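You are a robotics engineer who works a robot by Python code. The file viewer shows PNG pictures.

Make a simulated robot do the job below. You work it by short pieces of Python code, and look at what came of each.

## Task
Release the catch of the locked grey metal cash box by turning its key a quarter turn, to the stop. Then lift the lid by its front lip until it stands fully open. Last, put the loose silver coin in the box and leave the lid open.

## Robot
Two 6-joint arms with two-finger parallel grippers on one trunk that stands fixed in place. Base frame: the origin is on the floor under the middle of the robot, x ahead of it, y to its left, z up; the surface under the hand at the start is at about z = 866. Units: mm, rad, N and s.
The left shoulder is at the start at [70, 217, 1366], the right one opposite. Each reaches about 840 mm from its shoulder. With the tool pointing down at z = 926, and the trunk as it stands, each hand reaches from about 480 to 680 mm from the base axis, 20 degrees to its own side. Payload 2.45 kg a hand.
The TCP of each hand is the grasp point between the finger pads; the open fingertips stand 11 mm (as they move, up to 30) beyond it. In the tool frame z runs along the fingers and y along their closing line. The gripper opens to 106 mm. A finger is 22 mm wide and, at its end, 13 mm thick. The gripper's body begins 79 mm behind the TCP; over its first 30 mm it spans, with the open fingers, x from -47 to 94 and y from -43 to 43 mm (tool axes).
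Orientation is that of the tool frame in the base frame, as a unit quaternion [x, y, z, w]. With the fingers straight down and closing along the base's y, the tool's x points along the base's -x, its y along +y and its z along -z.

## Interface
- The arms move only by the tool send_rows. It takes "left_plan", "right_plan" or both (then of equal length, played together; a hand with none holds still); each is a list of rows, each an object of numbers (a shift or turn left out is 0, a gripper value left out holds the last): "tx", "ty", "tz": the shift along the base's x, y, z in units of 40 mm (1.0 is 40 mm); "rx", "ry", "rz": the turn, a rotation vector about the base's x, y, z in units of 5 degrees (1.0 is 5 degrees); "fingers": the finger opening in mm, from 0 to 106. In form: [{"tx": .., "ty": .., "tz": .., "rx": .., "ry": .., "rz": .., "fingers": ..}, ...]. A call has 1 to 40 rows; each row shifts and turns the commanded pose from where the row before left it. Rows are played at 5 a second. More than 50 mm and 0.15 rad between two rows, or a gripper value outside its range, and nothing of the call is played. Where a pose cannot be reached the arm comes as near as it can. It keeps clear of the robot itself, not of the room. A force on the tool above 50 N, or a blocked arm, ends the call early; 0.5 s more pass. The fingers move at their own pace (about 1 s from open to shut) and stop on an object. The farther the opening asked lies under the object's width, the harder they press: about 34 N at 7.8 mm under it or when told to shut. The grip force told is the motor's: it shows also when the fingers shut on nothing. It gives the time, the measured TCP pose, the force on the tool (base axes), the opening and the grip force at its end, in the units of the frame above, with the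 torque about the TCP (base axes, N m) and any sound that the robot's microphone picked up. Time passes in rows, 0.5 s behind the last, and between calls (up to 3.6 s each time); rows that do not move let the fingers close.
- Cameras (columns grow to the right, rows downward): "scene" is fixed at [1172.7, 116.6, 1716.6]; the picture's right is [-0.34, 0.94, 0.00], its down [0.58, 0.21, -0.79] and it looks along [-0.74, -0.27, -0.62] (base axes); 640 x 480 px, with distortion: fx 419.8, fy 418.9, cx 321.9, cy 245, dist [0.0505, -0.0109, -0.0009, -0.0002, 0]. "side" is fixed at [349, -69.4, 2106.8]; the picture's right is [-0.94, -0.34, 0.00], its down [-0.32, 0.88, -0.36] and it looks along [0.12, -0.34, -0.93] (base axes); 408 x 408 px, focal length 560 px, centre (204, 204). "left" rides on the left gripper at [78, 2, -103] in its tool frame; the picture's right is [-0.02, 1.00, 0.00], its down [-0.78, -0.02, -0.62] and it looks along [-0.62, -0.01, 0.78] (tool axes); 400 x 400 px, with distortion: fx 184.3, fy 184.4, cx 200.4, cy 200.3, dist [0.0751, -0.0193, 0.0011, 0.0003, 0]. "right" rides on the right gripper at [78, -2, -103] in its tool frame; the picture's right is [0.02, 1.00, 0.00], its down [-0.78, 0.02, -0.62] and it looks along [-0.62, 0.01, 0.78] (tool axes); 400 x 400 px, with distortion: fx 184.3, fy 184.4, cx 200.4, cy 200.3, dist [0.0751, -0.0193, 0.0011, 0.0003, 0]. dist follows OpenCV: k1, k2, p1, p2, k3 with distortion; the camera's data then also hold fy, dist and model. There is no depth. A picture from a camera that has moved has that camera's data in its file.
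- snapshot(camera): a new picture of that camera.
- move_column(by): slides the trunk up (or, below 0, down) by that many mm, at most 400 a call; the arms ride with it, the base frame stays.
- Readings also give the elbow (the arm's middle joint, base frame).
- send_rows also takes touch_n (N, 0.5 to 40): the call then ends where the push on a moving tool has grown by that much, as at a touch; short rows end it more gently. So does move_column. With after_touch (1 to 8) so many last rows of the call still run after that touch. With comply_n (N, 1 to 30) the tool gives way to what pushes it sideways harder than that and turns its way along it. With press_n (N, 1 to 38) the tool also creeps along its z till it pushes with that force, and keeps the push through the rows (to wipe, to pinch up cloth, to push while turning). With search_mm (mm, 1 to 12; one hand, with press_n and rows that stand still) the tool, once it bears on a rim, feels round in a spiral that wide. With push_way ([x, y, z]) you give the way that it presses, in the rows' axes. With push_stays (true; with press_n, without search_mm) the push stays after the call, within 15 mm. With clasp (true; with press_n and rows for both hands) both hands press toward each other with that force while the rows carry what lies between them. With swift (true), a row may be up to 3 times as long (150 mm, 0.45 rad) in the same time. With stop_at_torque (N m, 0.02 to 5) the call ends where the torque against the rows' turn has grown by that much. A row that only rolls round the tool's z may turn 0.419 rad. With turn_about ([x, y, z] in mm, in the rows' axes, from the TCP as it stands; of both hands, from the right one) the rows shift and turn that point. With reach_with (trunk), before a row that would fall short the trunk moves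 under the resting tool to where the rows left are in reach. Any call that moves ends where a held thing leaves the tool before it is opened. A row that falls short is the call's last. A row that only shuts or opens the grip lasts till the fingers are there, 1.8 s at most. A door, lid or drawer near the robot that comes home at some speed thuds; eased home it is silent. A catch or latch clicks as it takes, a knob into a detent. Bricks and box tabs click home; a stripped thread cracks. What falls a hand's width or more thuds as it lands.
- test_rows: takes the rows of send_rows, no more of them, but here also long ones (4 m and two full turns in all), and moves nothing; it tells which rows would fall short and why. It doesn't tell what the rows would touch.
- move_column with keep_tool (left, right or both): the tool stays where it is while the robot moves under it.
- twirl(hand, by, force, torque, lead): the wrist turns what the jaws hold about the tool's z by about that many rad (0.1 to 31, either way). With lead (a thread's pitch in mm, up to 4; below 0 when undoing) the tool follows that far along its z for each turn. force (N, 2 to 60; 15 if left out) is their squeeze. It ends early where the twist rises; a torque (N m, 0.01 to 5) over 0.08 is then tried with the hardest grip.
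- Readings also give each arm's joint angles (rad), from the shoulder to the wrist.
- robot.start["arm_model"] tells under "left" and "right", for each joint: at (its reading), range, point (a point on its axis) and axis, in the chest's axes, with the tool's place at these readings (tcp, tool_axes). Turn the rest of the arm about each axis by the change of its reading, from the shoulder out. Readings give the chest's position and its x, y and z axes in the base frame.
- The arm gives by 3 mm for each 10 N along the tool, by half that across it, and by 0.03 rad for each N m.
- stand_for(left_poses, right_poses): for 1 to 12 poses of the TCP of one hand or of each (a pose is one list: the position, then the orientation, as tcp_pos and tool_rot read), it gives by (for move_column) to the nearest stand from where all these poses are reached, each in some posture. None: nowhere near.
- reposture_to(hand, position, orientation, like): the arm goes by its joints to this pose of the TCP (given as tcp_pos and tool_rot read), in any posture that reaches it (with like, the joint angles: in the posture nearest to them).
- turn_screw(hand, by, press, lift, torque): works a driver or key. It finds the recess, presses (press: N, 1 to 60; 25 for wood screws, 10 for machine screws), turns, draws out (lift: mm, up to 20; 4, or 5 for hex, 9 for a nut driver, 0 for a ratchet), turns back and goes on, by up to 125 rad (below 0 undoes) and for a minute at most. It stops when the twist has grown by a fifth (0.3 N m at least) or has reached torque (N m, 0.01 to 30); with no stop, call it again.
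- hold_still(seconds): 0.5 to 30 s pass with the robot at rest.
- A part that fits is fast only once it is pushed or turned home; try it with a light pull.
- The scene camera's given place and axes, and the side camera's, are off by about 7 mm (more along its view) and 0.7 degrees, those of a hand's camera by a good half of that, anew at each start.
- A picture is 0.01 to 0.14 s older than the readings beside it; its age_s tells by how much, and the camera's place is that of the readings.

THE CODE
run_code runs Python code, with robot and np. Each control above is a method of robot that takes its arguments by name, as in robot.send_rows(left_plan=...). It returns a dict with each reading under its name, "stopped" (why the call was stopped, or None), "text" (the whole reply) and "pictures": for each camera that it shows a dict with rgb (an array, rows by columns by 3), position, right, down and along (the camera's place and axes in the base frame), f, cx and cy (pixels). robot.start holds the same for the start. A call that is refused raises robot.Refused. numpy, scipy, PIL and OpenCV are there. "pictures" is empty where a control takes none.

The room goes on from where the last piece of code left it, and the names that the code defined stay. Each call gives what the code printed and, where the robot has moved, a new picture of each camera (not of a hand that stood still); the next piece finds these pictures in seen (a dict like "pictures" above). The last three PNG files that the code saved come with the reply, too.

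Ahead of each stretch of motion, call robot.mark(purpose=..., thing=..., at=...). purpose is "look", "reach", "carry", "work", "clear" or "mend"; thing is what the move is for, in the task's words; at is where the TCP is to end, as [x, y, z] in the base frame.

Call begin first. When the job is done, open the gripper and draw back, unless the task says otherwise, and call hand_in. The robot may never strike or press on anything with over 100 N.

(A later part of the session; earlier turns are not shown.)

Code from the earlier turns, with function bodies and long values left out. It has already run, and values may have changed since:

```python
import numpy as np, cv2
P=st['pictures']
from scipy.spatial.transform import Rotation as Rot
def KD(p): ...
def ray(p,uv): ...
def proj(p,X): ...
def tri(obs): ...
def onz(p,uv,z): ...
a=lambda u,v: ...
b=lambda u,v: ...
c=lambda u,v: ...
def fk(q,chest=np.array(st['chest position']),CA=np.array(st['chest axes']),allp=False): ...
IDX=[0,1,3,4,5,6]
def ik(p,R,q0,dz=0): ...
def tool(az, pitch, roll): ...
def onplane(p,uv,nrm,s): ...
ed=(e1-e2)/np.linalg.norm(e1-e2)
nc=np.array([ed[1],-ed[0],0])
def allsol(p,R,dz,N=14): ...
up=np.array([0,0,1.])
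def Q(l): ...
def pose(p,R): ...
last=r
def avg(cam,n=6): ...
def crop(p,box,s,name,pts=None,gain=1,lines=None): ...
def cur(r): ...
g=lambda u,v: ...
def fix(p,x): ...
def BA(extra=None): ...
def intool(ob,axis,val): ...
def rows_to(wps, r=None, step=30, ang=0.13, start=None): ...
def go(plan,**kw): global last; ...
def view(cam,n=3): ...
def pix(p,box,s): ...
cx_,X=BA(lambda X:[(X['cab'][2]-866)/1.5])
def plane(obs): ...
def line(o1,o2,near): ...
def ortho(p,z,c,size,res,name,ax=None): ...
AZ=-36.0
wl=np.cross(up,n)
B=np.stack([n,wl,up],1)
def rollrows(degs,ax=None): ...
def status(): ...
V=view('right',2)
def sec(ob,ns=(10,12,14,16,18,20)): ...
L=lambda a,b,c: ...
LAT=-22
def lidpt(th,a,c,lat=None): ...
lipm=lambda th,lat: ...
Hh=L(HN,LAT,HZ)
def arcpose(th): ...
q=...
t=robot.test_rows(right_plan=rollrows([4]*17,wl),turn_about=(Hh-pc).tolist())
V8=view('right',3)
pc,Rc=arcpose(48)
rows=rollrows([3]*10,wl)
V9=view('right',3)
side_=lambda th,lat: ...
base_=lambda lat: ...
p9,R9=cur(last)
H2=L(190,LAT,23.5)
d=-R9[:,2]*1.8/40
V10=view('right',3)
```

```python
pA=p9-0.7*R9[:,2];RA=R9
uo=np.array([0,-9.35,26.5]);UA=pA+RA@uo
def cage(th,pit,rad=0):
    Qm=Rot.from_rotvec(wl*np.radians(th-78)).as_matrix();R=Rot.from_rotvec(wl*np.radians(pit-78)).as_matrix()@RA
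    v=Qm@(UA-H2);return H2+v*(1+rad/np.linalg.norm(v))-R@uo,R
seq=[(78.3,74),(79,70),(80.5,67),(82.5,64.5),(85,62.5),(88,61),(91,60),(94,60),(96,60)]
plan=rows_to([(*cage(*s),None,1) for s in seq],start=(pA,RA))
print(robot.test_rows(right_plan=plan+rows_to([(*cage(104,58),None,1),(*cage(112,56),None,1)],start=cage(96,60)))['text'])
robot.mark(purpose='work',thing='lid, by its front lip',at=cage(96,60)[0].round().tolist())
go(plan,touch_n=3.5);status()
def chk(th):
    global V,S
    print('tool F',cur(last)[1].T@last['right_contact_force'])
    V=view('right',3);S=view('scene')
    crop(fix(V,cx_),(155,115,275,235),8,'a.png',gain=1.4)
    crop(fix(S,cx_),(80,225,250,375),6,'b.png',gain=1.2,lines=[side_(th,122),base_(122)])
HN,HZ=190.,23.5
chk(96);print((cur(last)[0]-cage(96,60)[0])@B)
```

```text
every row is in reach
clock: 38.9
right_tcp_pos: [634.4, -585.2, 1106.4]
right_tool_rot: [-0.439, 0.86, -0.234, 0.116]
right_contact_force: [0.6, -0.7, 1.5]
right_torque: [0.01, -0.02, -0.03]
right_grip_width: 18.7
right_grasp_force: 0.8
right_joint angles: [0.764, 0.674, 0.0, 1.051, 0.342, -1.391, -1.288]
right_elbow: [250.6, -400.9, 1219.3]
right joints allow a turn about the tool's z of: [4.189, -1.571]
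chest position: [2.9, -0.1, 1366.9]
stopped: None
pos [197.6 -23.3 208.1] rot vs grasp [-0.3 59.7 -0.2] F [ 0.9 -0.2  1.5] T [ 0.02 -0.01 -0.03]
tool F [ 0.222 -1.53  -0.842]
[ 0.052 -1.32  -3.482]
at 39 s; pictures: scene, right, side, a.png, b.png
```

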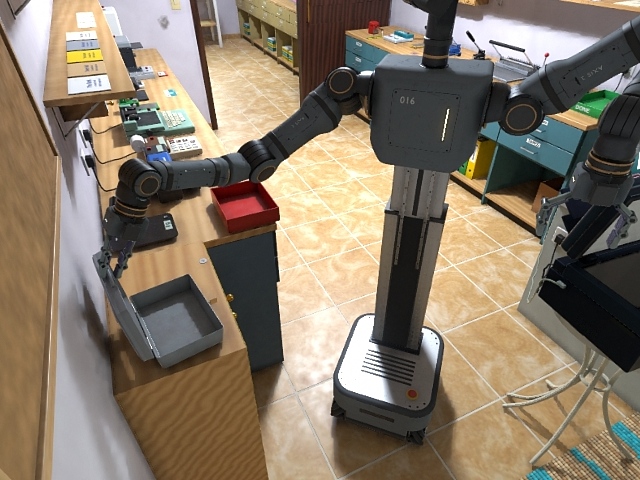

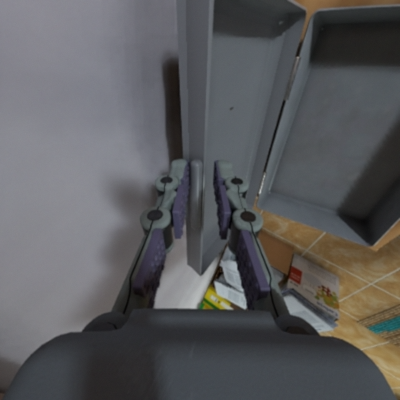

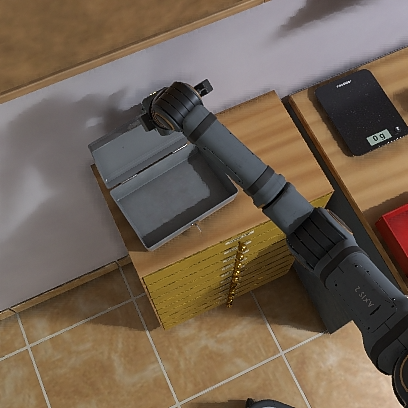

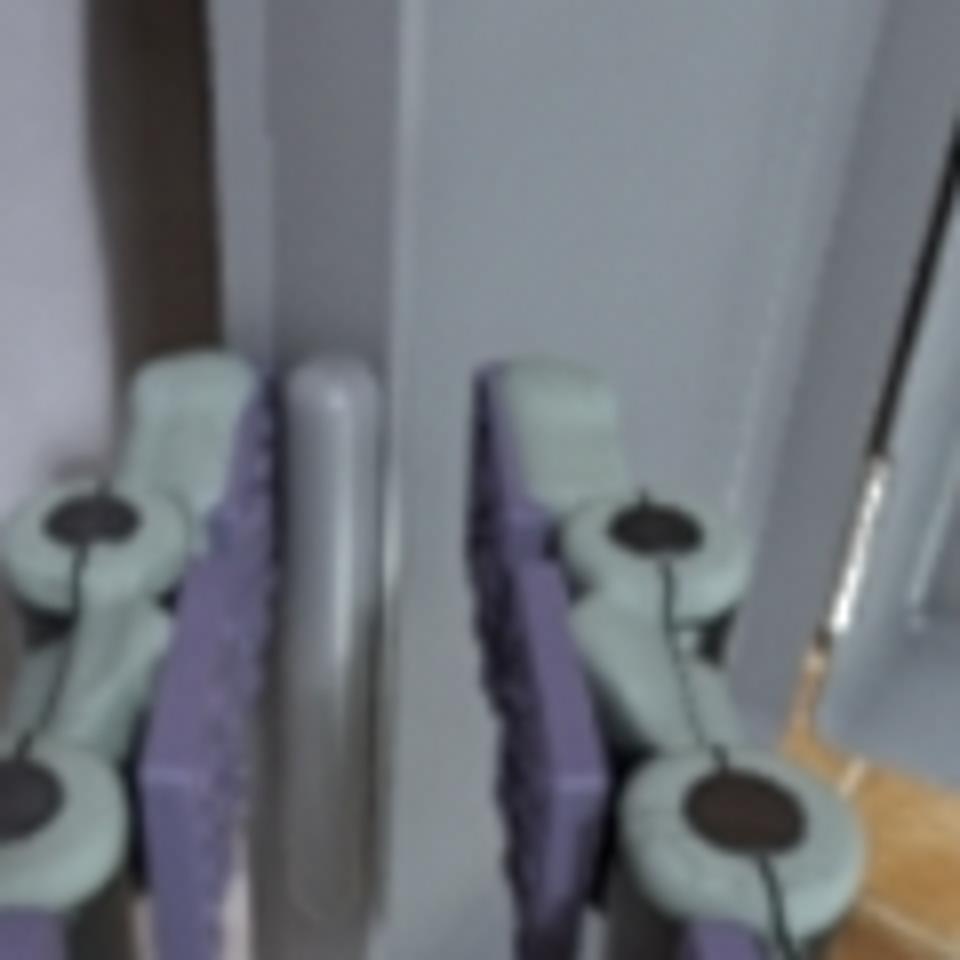

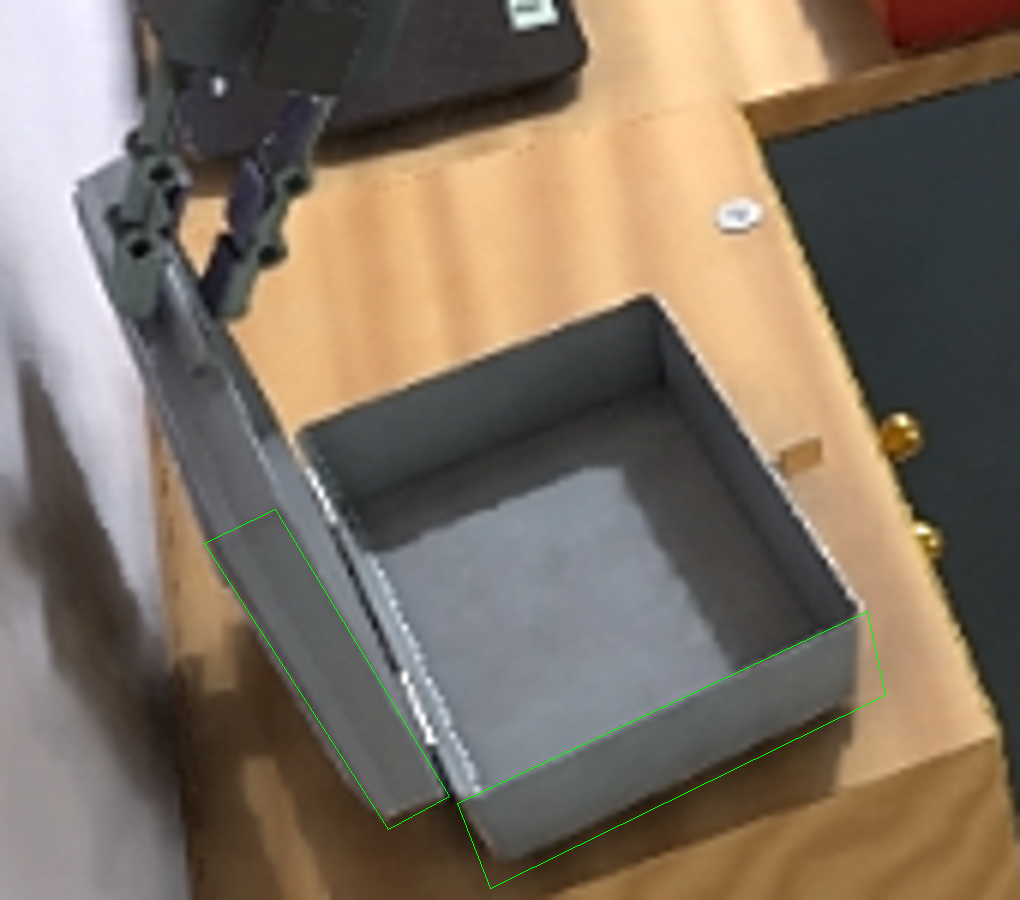

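```python
ths=[97.5,99,100,101,102,103,104,105,106,107,108]
plan=rows_to([(*cage(t,60-(t-96)*.2,rad=(t-96)*.05),None,1) for t in ths],start=cage(96,60))
robot.mark(purpose='work',thing='lid, by its front lip',at=cage(108,57.6)[0].round().tolist())
go(plan,touch_n=2.2);status()
pp,RR=cur(last);v=(pp+RR@uo-H2)@B;vA=(UA-H2)@B
thm=78+np.degrees(np.arctan2(v[0],v[2])-np.arctan2(vA[0],vA[2]));print(thm)
chk(thm)
```

```text
clock: 41.7
right_tcp_pos: [661.8, -604.3, 1097.9]
right_tool_rot: [-0.436, 0.856, -0.25, 0.123]
right_contact_force: [1.0, 0.2, 0.1]
right_torque: [0.02, -0.02, -0.01]
right_grip_width: 18.7
right_grasp_force: 0.2
right_joint angles: [0.906, 0.625, 0.0, 0.799, 0.262, -1.23, -1.365]
right_elbow: [280.1, -389.7, 1241.8]
right joints allow a turn about the tool's z of: [4.363, -1.571]
chest position: [3.2, -0.1, 1366.8]
stopped: None
pos [231.  -22.7 199.6] rot vs grasp [-0.3 57.7 -0.3] F [0.7 0.7 0.1] T [ 0.03 -0.   -0.01]
107.98354722802969
tool F [-0.751 -0.639  0.28 ]
at 42 s; pictures: scene, right, side, a.png, b.png
```

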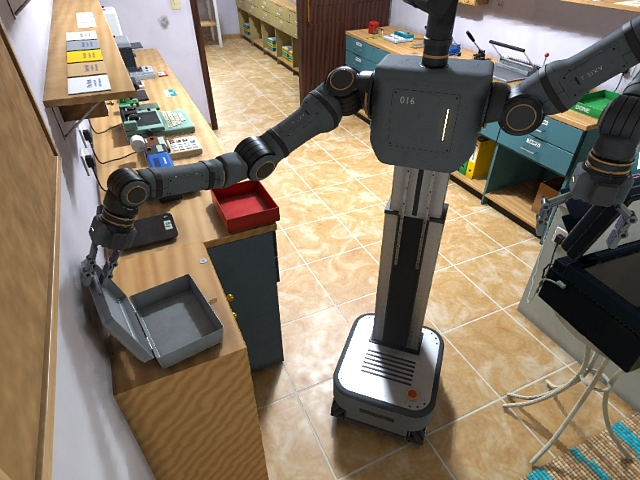

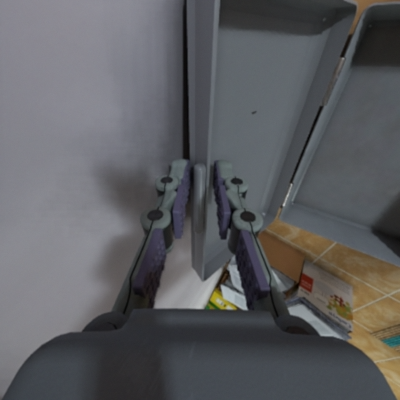

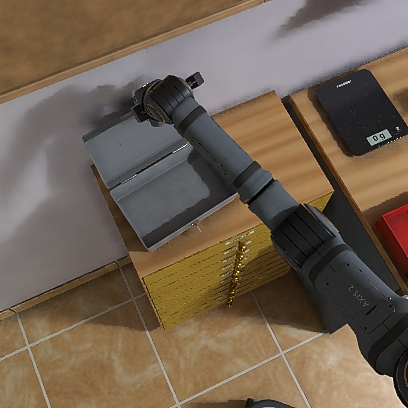

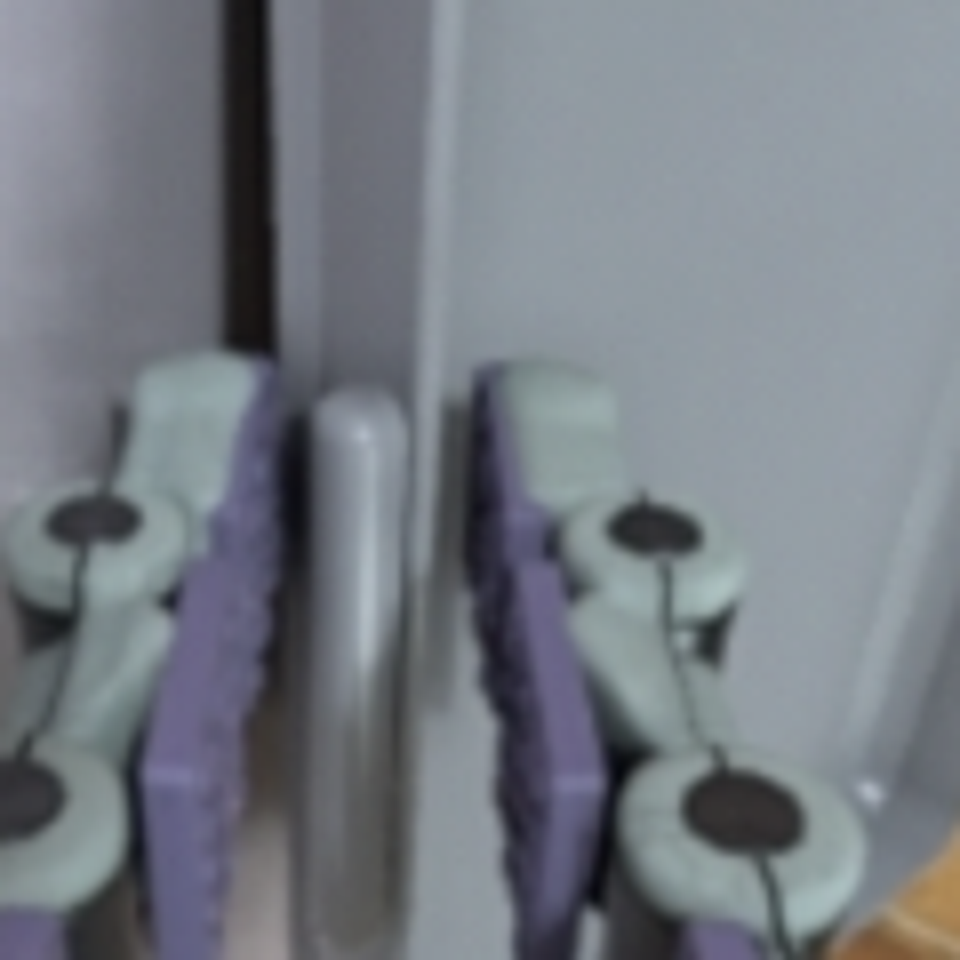

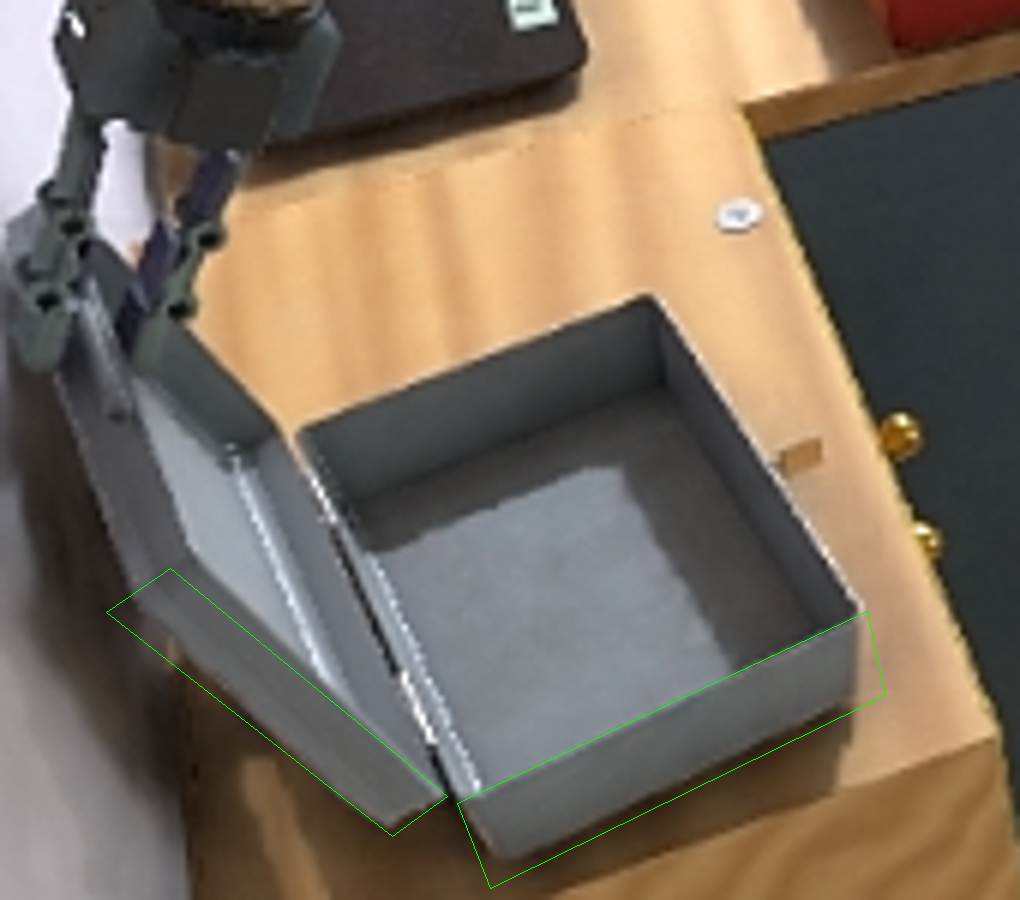

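```python
coin=X['coin'].copy();coin[2]=866
print('edge dist',(coin-X['cab'])@nc)
Sd=view('side',4)
ortho(Sd,868,coin,100,.125,'a.png');ortho(P['right'],868,coin,100,.125,'b.png');ortho(S,868,coin,100,.125,'c.png')
q=np.array(last['right_joint angles'])
for h,pit in ((150,70),(100,78),(80,85),(80,90),(60,90),(45,90),(26,90)):
    qq,e=ik(coin+h*up,tool(-45,pit,90),Q([-.2,1.,1.3,1.2,-1.1,-1.2]));print(h,pit,qq[IDX].round(2),round(e,1))
for a_,l_ in ((75,-40),(85,-40),(60,-20),(100,0)):
    qq,e=ik(L(a_,l_,-3),tool(AZ,90,90),q);print(a_,l_,qq[IDX].round(2),round(e,1))
```

```text
edge dist 20.916321921196662
150 70 [-0.5   1.57  1.56  1.28 -1.12 -0.62] 80.9
100 78 [-0.64  1.57  1.47  1.49 -0.94 -0.81] 47.5
80 85 [-0.68  1.57  1.42  1.64 -0.91 -0.95] 25.1
80 90 [-0.67  1.57  1.38  1.72 -0.97 -1.02] 14.8
60 90 [-0.72  1.57  1.4   1.72 -0.88 -1.02] 5.5
45 90 [-0.62  1.44  1.39  1.57 -0.94 -1.  ] 0.0
26 90 [-0.45  1.26  1.34  1.37 -1.06 -1.03] 0.0
75 -40 [ 0.67  0.57  0.64  0.44 -1.42 -1.39] 0.0
85 -40 [ 0.77  0.56  0.49  0.4  -1.36 -1.44] 0.0
60 -20 [ 0.58  0.55  0.8   0.46 -1.47 -1.32] 0.0
100 0 [ 0.98  0.48  0.19  0.27 -1.22 -1.44] 6.6
at 42 s; pictures: a.png, b.png, c.png
```

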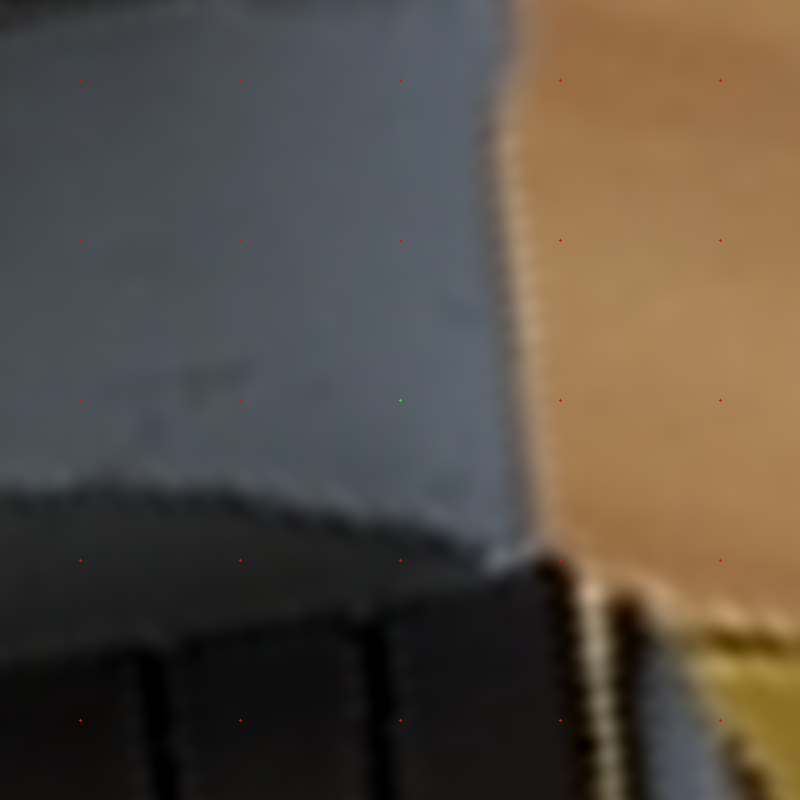

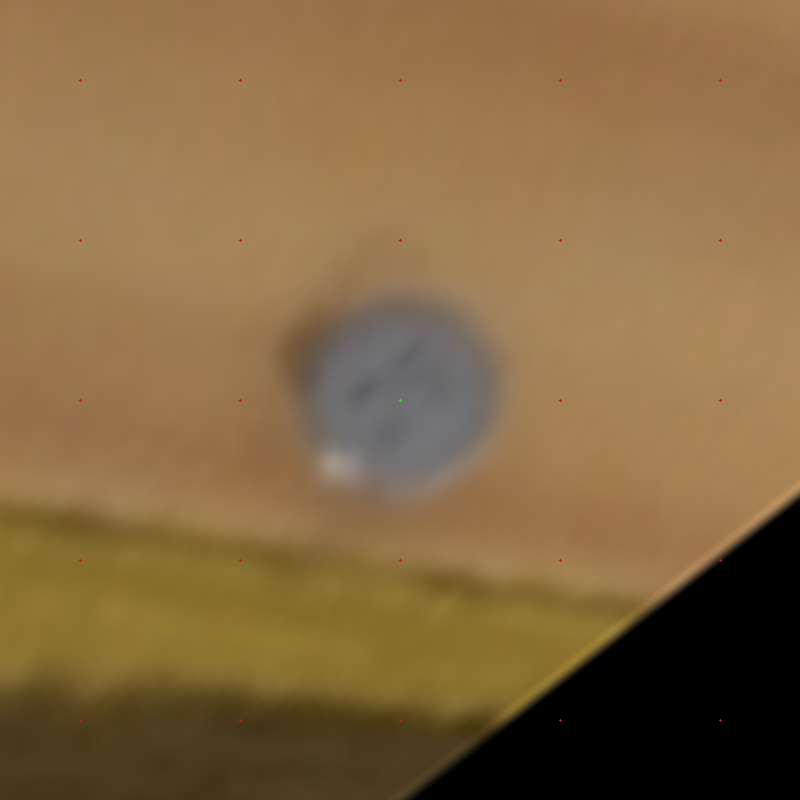

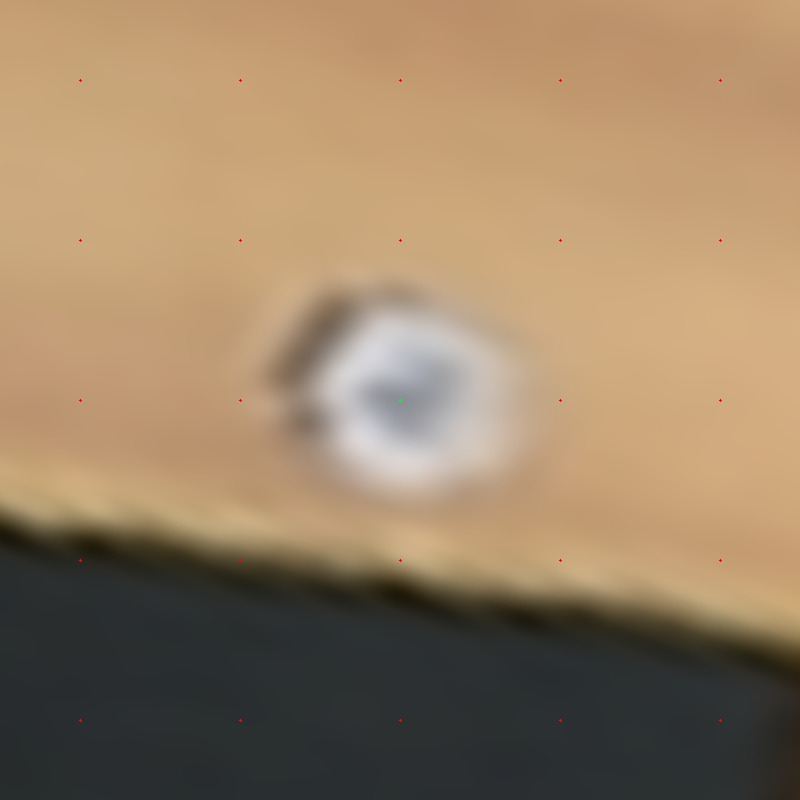

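```python
pp,RR=cur(last)
Rc_=tool(-45,90,180)
w1=(pp-45*RR[:,2],RR,None,3)
pre=coin+52*up+12*ed
wps=[(L(150,-50,222),tool(AZ,66,105),34,4),(L(70,-110,150),tool(AZ,80,140),34,6),(L(0,-165,75),tool(-42,90,172),34,6),(pre,Rc_,34,5)]
full=rows_to([w1]+wps+[(coin+40*up,Rc_,None,2),(coin+24*up,Rc_,None,2)])
t=robot.test_rows(right_plan=full);print(t['text'])
q=np.array(last['right_joint angles'])
for w in [w1]+wps:
    q,e=ik(w[0],w[1],q);print(q[IDX].round(2),round(e,1))
print(max(np.linalg.norm([r_['rx'],r_['ry'],r_['rz']])*np.radians(5) for r_ in full))
if 'every row' in t['text']:
    robot.mark(purpose='clear',thing='lid',at=w1[0].round().tolist())
    go(rows_to([w1]))
    robot.mark(purpose='reach',thing='silver coin',at=(coin+26*up).round().tolist())
    go(rows_to(wps,start=w1[:2]))
    print(cur(last)[0]-pre)
    VC=view('right',4)
    circ=lambda c,r:[c+r*np.array([np.cos(t),np.sin(t),0]) for t in np.linspace(0,2*np.pi,33)]
    hc=crop(fix(VC,cx_),(130,100,260,230),7,'a.png',gain=1.2,lines=[circ(coin+2*up,12.5)])
    crop(fix(view('scene'),cx_),(80,205,250,375),6,'b.png',gain=1.2,lines=[side_(105,122),base_(122)])
```

```text
every row is in reach
[ 0.83  0.67  1.02  0.31 -1.39 -1.31] 0.0
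[ 0.64  0.8   1.24  0.53 -1.57 -0.97] 0.0
[ 0.27  1.03  1.35  0.92 -1.57 -0.27] 0.0
[-0.11  1.21  1.37  1.24 -1.39  0.4 ] 0.0
[-0.61  1.46  1.42  1.56 -0.95  0.61] 0.0
0.1141640965886353
clock: 42.8
right_tcp_pos: [642.8, -590.7, 1136.8]
right_tool_rot: [-0.436, 0.855, -0.251, 0.124]
right_contact_force: [0.1, 0.0, 0.1]
right_torque: [0.0, 0.01, -0.01]
right_grip_width: 18.7
right_grasp_force: 0.2
right_joint angles: [0.812, 0.677, 0.0, 1.049, 0.319, -1.393, -1.3]
right_elbow: [256.0, -402.8, 1225.2]
right joints allow a turn about the tool's z of: [4.189, -1.571]
chest position: [2.7, 0.0, 1366.8]
stopped: None
clock: 47.7
right_tcp_pos: [327.9, -588.5, 916.3]
right_tool_rot: [0.382, 0.924, -0.005, 0.001]
right_contact_force: [-0.1, 0.3, 0.2]
right_torque: [0.03, 0.02, -0.03]
right_grip_width: 34.0
right_grasp_force: 0.1
right_joint angles: [-0.667, 1.511, 0.0, 1.436, 1.604, -0.902, 0.621]
right_elbow: [82.0, -512.9, 1332.6]
right joints allow a turn about the tool's z of: [2.269, -3.491]
chest position: [2.6, -1.6, 1366.4]
stopped: None
[-0.185 -0.27  -1.7  ]
at 48 s; pictures: scene, right, side, a.png, b.png
```

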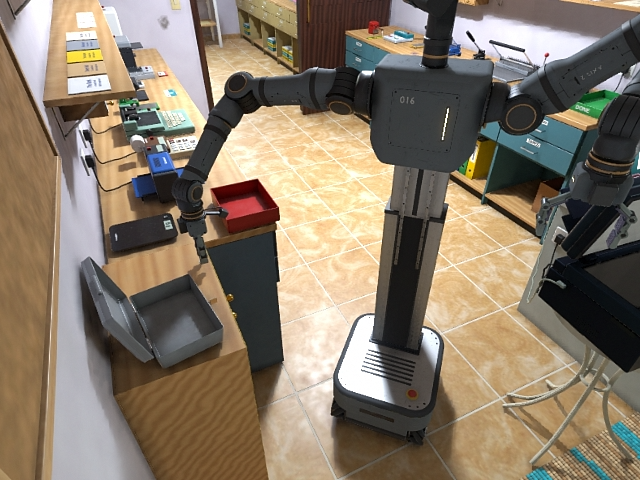

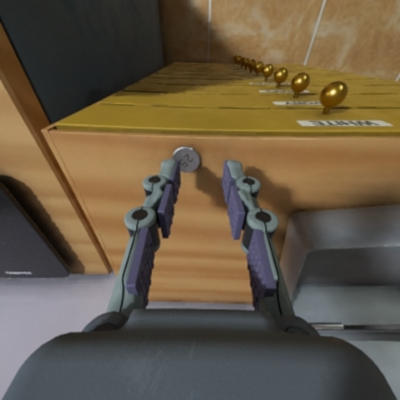

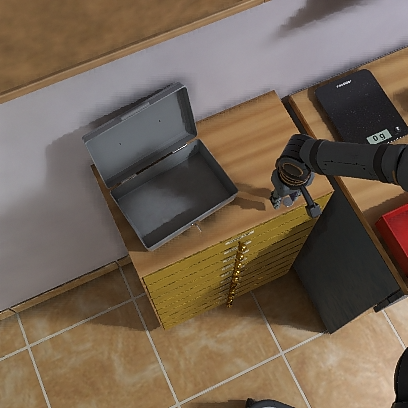

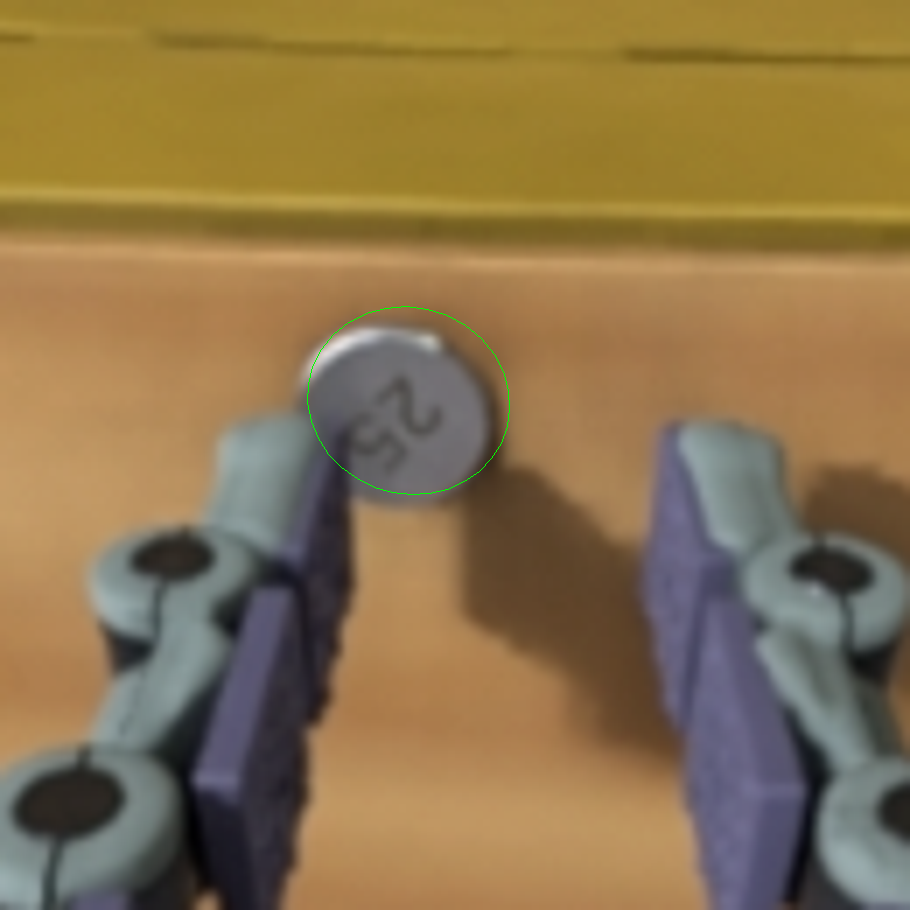

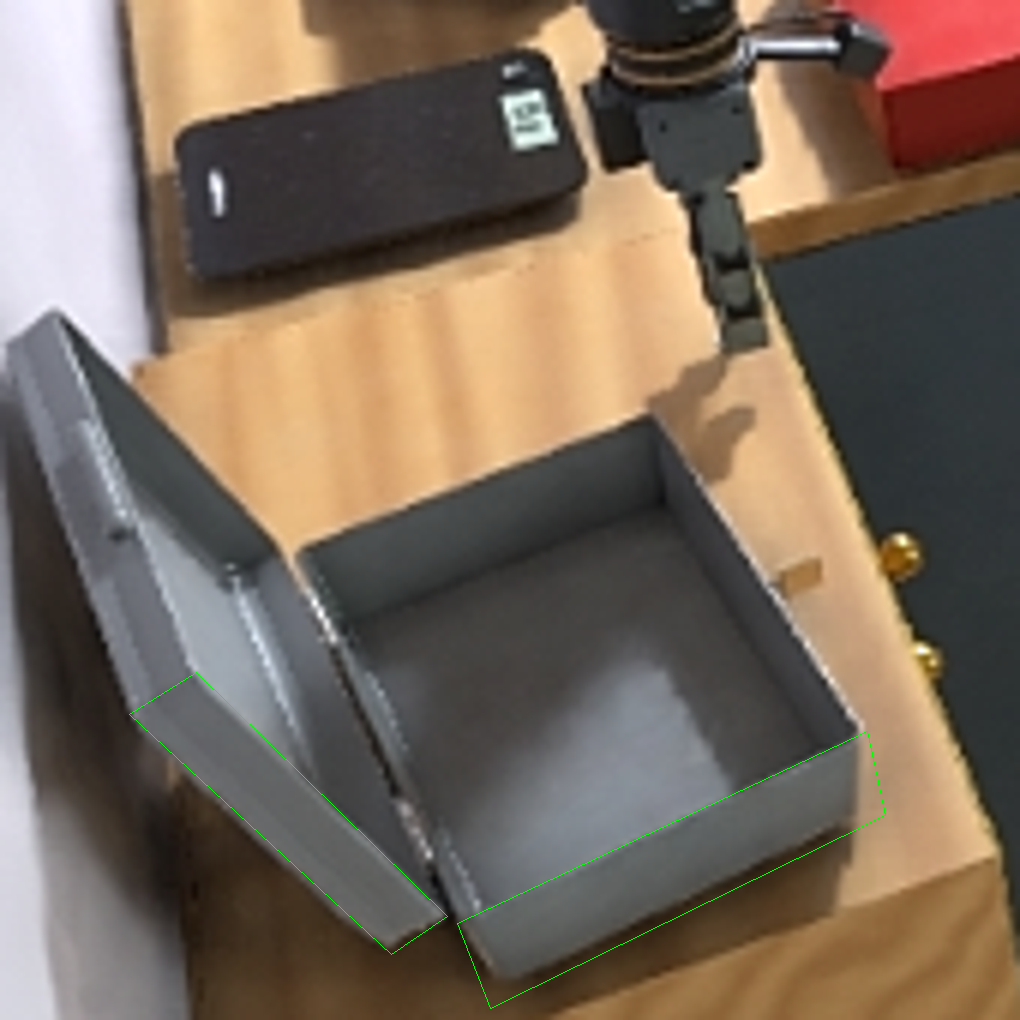

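```python
ob=hc(396,420);c2=onz(fix(VC,cx_),ob[1],868.);pp,RR=cur(last)
mid=(intool((VC,hc(172,558)[1]),0,9)+intool((VC,hc(832,572)[1]),0,9))/2
print(c2,RR.T@(c2-pp),mid,RR[:,2])
cg=c2-RR[:,1]*mid[1];cg[2]=866;print(cg)
robot.mark(purpose='reach',thing='silver coin',at=(cg+26*up).round().tolist())
go(rows_to([(cg+39*up,Rc_,None,3),(cg+30*up,Rc_,None,2),(cg+21*up,Rc_,None,9)]),touch_n=3)
print(cur(last)[0]-cg,cur(last)[1][:,2])
VC2=view('right',4)
hc2=crop(fix(VC2,cx_),(150,135,250,225),10,'a.png',gain=1.2,lines=[circ(c2,12)])
```

```text
[ 319.8 -599.3  868. ] [ -1.617 -12.957  48.422] [ 9.    0.3  -1.15] [-0.002 -0.01  -1.   ]
[ 319.588 -599.512  866.   ]
clock: 50.4
right_tcp_pos: [319.0, -599.2, 895.4]
right_tool_rot: [0.382, 0.924, 0.0, 0.0]
right_contact_force: [-0.2, -0.2, 1.0]
right_torque: [-0.05, 0.04, -0.01]
right_grip_width: 33.8
right_grasp_force: 0.1
right_joint angles: [-0.489, 1.299, 0.0, 1.351, 1.424, -1.033, 0.534]
right_elbow: [60.8, -502.2, 1279.1]
right joints allow a turn about the tool's z of: [2.443, -3.491]
chest position: [2.2, -1.4, 1366.4]
stopped in row 10 (right hand): the force on the tool changed by as much as was asked; the commanded pose now lies on the row's line, as far along as the tool got
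stopped: stopped in row 10 (right hand): the force on the tool changed by as much as was asked; the commanded pose now lies on the row's line, as far along as the tool got
[-0.588  0.312 29.4  ] [ 0.  0. -1.]
at 50 s; pictures: scene, right, side, a.png
```

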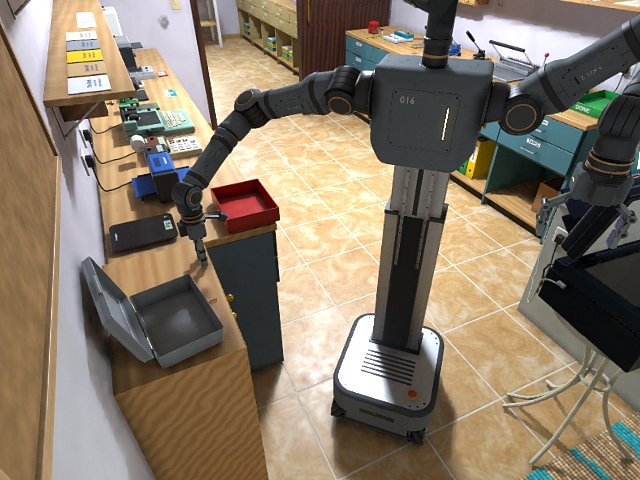

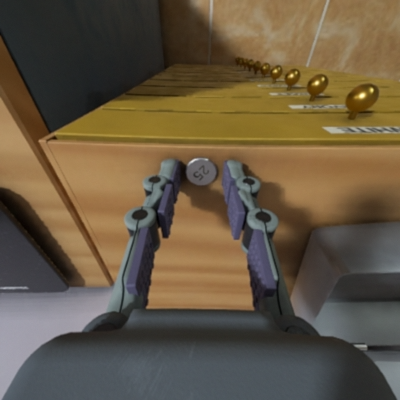

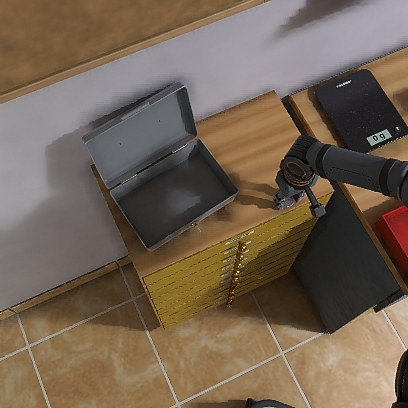

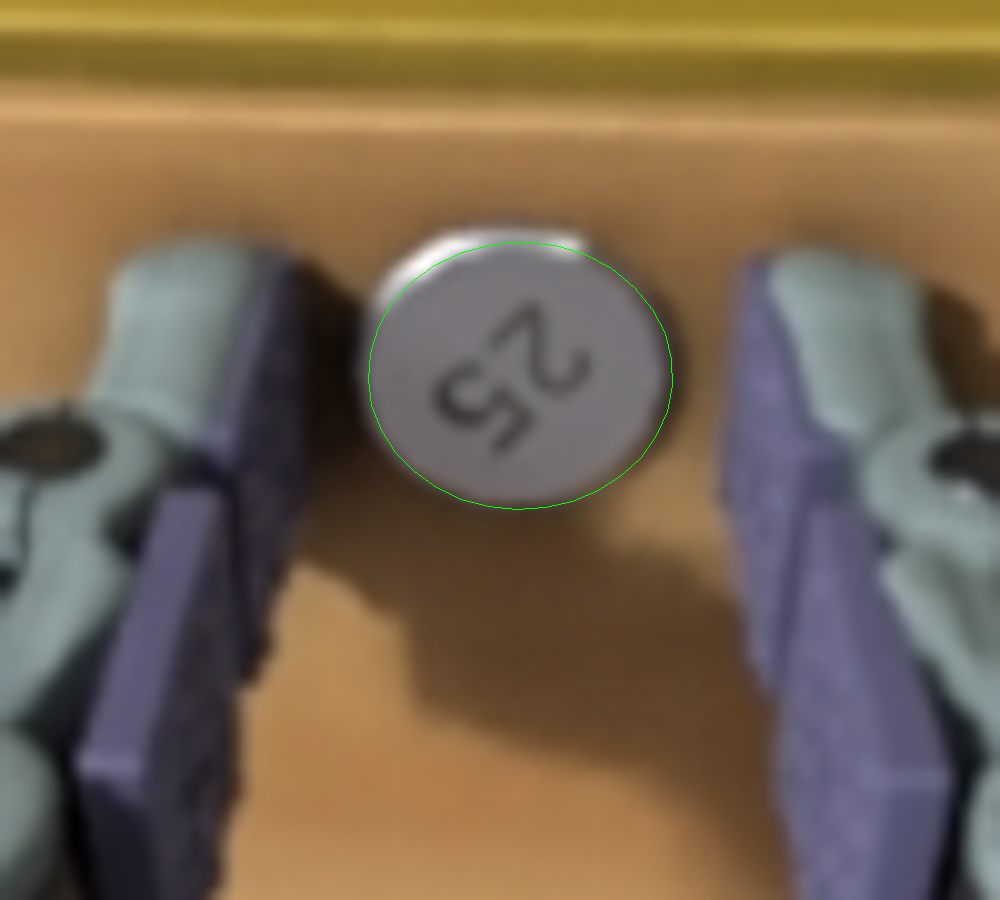

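```python
go([{'fingers':19.0}])
VC3=view('right',3);crop(VC3,(150,135,250,225),8,'a.png',gain=1.2)
pgc,Rgc=cur(last)
if last['right_grip_width']>21:
    robot.mark(purpose='carry',thing='silver coin',at=L(80,-30,1).round().tolist())
    go(rows_to([(pgc+5*up+1*ed,Rgc,None,1),(pgc+22*up+22*ed,Rgc,None,2)]))
    VC4=view('right',3);crop(VC4,(150,135,250,225),8,'b.png',gain=1.2)
```

```text
clock: 51.5
right_tcp_pos: [318.9, -599.5, 895.4]
right_tool_rot: [0.382, 0.924, 0.0, -0.001]
right_contact_force: [0.4, 0.0, 1.6]
right_mean force: [0.06, -0.45, 1.64]
right_torque: [0.0, 0.03, 0.0]
right_grip_width: 24.2
right_grasp_force: 20.4
right_joint angles: [-0.485, 1.297, 0.0, 1.349, 1.421, -1.038, 0.534]
right_elbow: [60.8, -502.2, 1279.1]
right joints allow a turn about the tool's z of: [2.443, -3.491]
chest position: [2.2, -1.4, 1366.5]
stopped: None
clock: 52.6
right_tcp_pos: [336.3, -584.2, 917.9]
right_tool_rot: [0.382, 0.924, 0.0, 0.0]
right_contact_force: [0.1, 0.2, -0.4]
right_torque: [-0.03, 0.01, 0.05]
right_grip_width: 24.2
right_grasp_force: 19.5
right_joint angles: [-0.524, 1.389, 0.0, 1.426, 1.475, -1.028, 0.616]
right_elbow: [65.3, -509.1, 1306.0]
right joints allow a turn about the tool's z of: [2.269, -3.491]
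chest position: [2.7, -1.3, 1366.4]
stopped: None
at 53 s; pictures: scene, right, side, a.png, b.png
```

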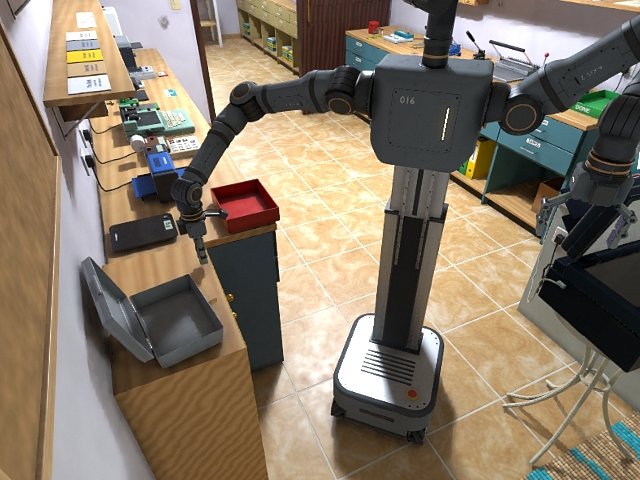

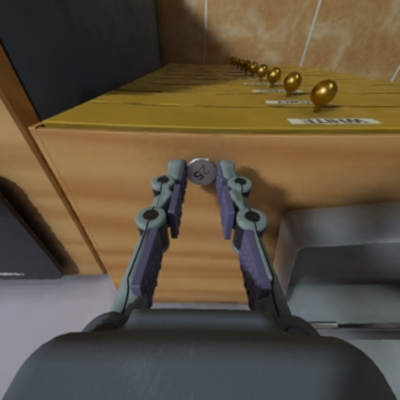

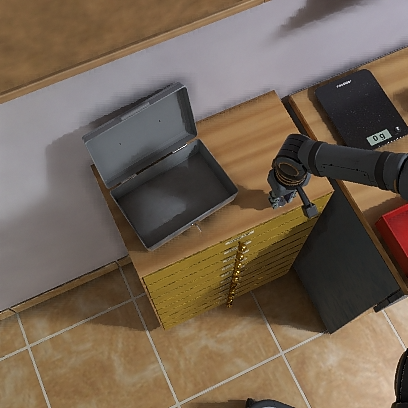

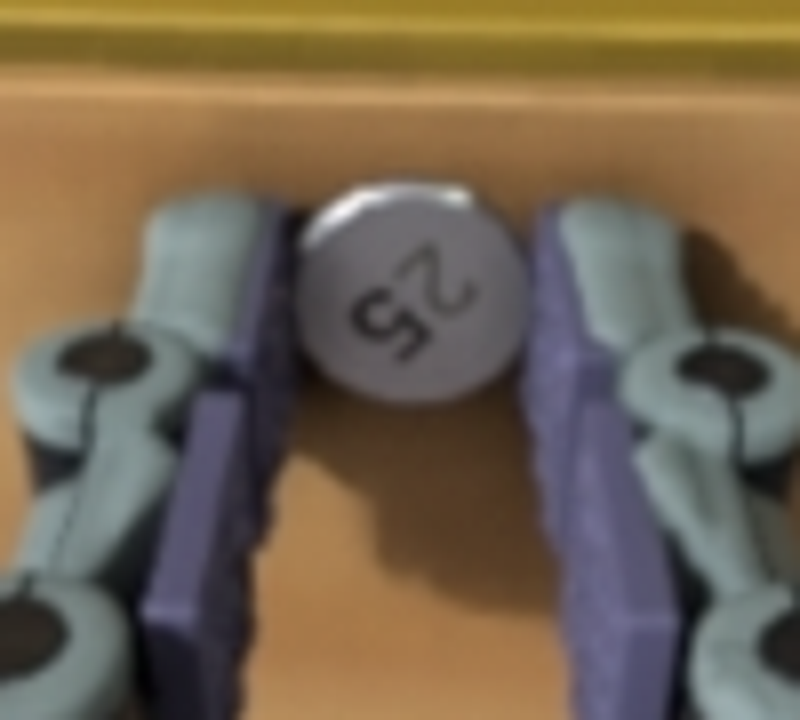

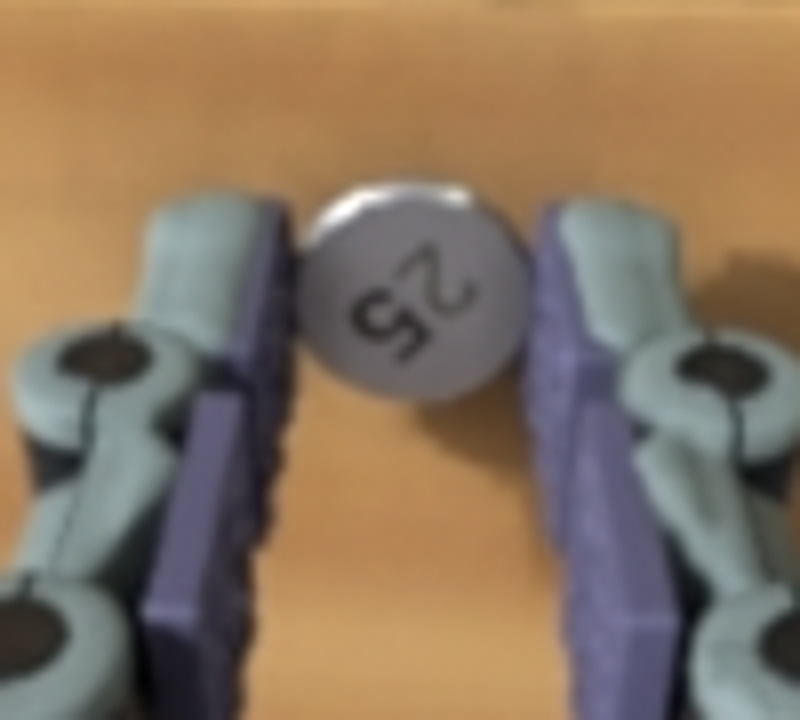

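```python
Rd=tool(-42,90,180)
wps=[(L(-22,-160,60),Rgc,None,3),(L(18,-115,80),Rd,None,3),(L(58,-66,74),Rd,None,3),(L(70,-46,42),Rd,None,2),(L(70,-45,12),Rd,None,2)]
down=[(L(70,-45,4),Rd,None,2),(L(70,-45,-6),Rd,None,8)]
t=robot.test_rows(right_plan=rows_to(wps+down));print(t['text'])
if 'every row' in t['text']:
    robot.mark(purpose='carry',thing='silver coin',at=L(70,-45,0).round().tolist())
    go(rows_to(wps));status()
    if not last['stopped']:
        go(rows_to(down,start=wps[-1][:2]),touch_n=2.5);status()
    VD=view('right',3);crop(VD,(150,135,250,225),8,'a.png',gain=1.6)
```

```text
every row is in reach
clock: 55.6
right_tcp_pos: [518.9, -527.6, 909.1]
right_tool_rot: [0.361, 0.933, 0.0, -0.002]
right_contact_force: [0.3, 0.8, 0.2]
right_torque: [0.02, 0.02, 0.0]
right_grip_width: 24.2
right_grasp_force: 19.2
right_joint angles: [0.576, 0.611, 0.0, 0.817, 0.503, -1.497, 0.333]
right_elbow: [226.1, -386.6, 1177.5]
right joints allow a turn about the tool's z of: [2.618, -3.316]
chest position: [3.4, -0.2, 1366.3]
stopped: None
pos [ 70.3 -44.6  10.8] rot vs grasp [ 73.7  66.3 -74.1] F [-0.2  0.8  0.2] T [0.   0.03 0.  ]
clock: 57.6
right_tcp_pos: [518.2, -526.7, 899.8]
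right_tool_rot: [0.361, 0.933, 0.0, -0.002]
right_contact_force: [-0.1, -1.1, 0.6]
right_torque: [-0.01, -0.04, -0.02]
right_grip_width: 24.2
right_grasp_force: 19.1
right_joint angles: [0.595, 0.599, 0.0, 0.761, 0.489, -1.463, 0.316]
right_elbow: [234.4, -387.6, 1179.8]
right joints allow a turn about the tool's z of: [2.618, -3.316]
chest position: [3.2, -0.1, 1366.2]
stopped in row 7 (right hand): the force on the tool changed by as much as was asked; the commanded pose now lies on the row's line, as far along as the tool got
stopped: stopped in row 7 (right hand): the force on the tool changed by as much as was asked; the commanded pose now lies on the row's line, as far along as the tool got
pos [ 69.2 -44.3   1.5] rot vs grasp [ 73.7  66.3 -74.1] F [ 0.6 -0.9  0.6] T [ 0.02 -0.04 -0.02]
at 58 s; pictures: scene, right, side, a.png
```

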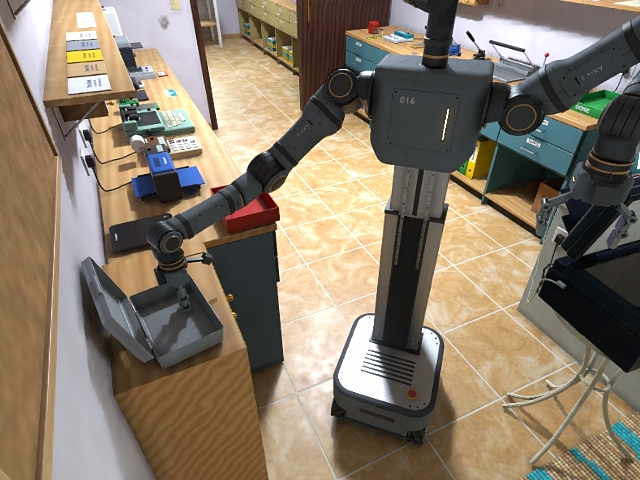

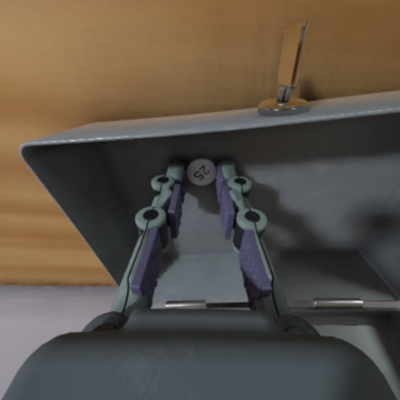

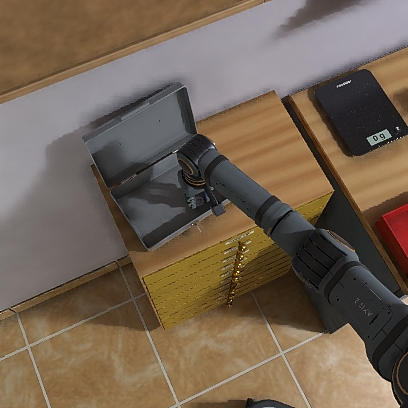

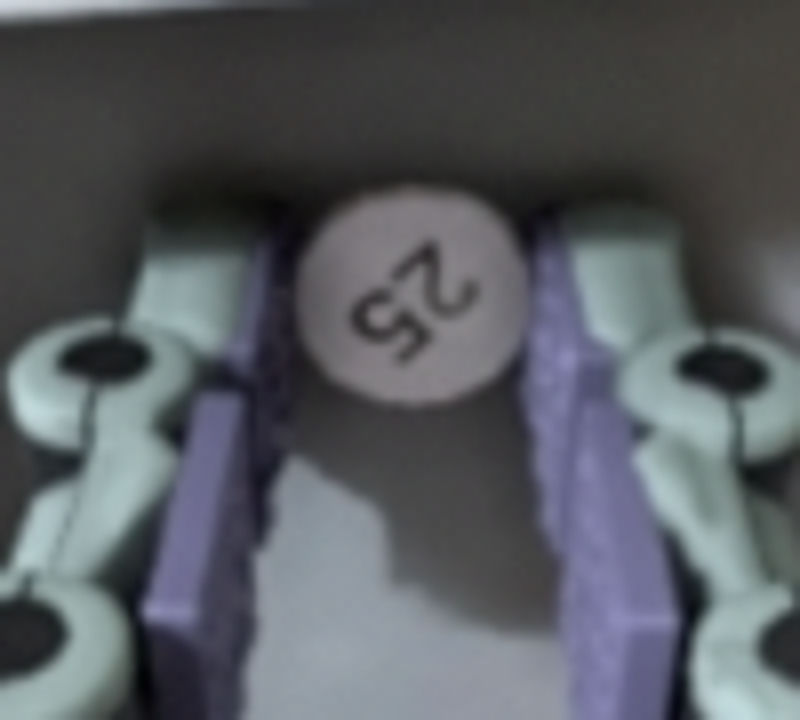

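```python
wps=[(L(68,-44,50),Rd,None,2),(L(45,-35,115),tool(-42,86,180),70,3),(L(-40,0,190),tool(-42,78,180),70,4)]
plan=[{'fingers':42.0}]+rows_to(wps)
t=robot.test_rows(right_plan=plan);print(t['text'])
if 'every row' in t['text']:
    robot.mark(purpose='clear',thing='silver coin',at=wps[-1][0].round().tolist())
    go(plan)
    crop(fix(view('scene'),cx_),(70,215,250,385),6,'a.png',gain=1.2,lines=[side_(105,122),base_(122)])
    crop(view('right'),(0,0,400,400),2,'b.png',gain=1.3)
```

```text
every row is in reach
clock: 60.6
right_tcp_pos: [454.7, -425.8, 1088.7]
right_tool_rot: [0.353, 0.929, -0.038, 0.101]
right_contact_force: [0.2, 0.1, 0.0]
right_torque: [0.02, 0.0, 0.03]
right_grip_width: 70.5
right_grasp_force: 0.0
right_joint angles: [0.098, 1.068, 0.0, 1.953, 0.941, -1.733, 1.03]
right_elbow: [113.6, -478.5, 1227.4]
right joints allow a turn about the tool's z of: [1.92, -4.014]
chest position: [2.7, 0.4, 1367.3]
stopped: None
at 61 s; pictures: scene, right, side, a.png, b.png
```

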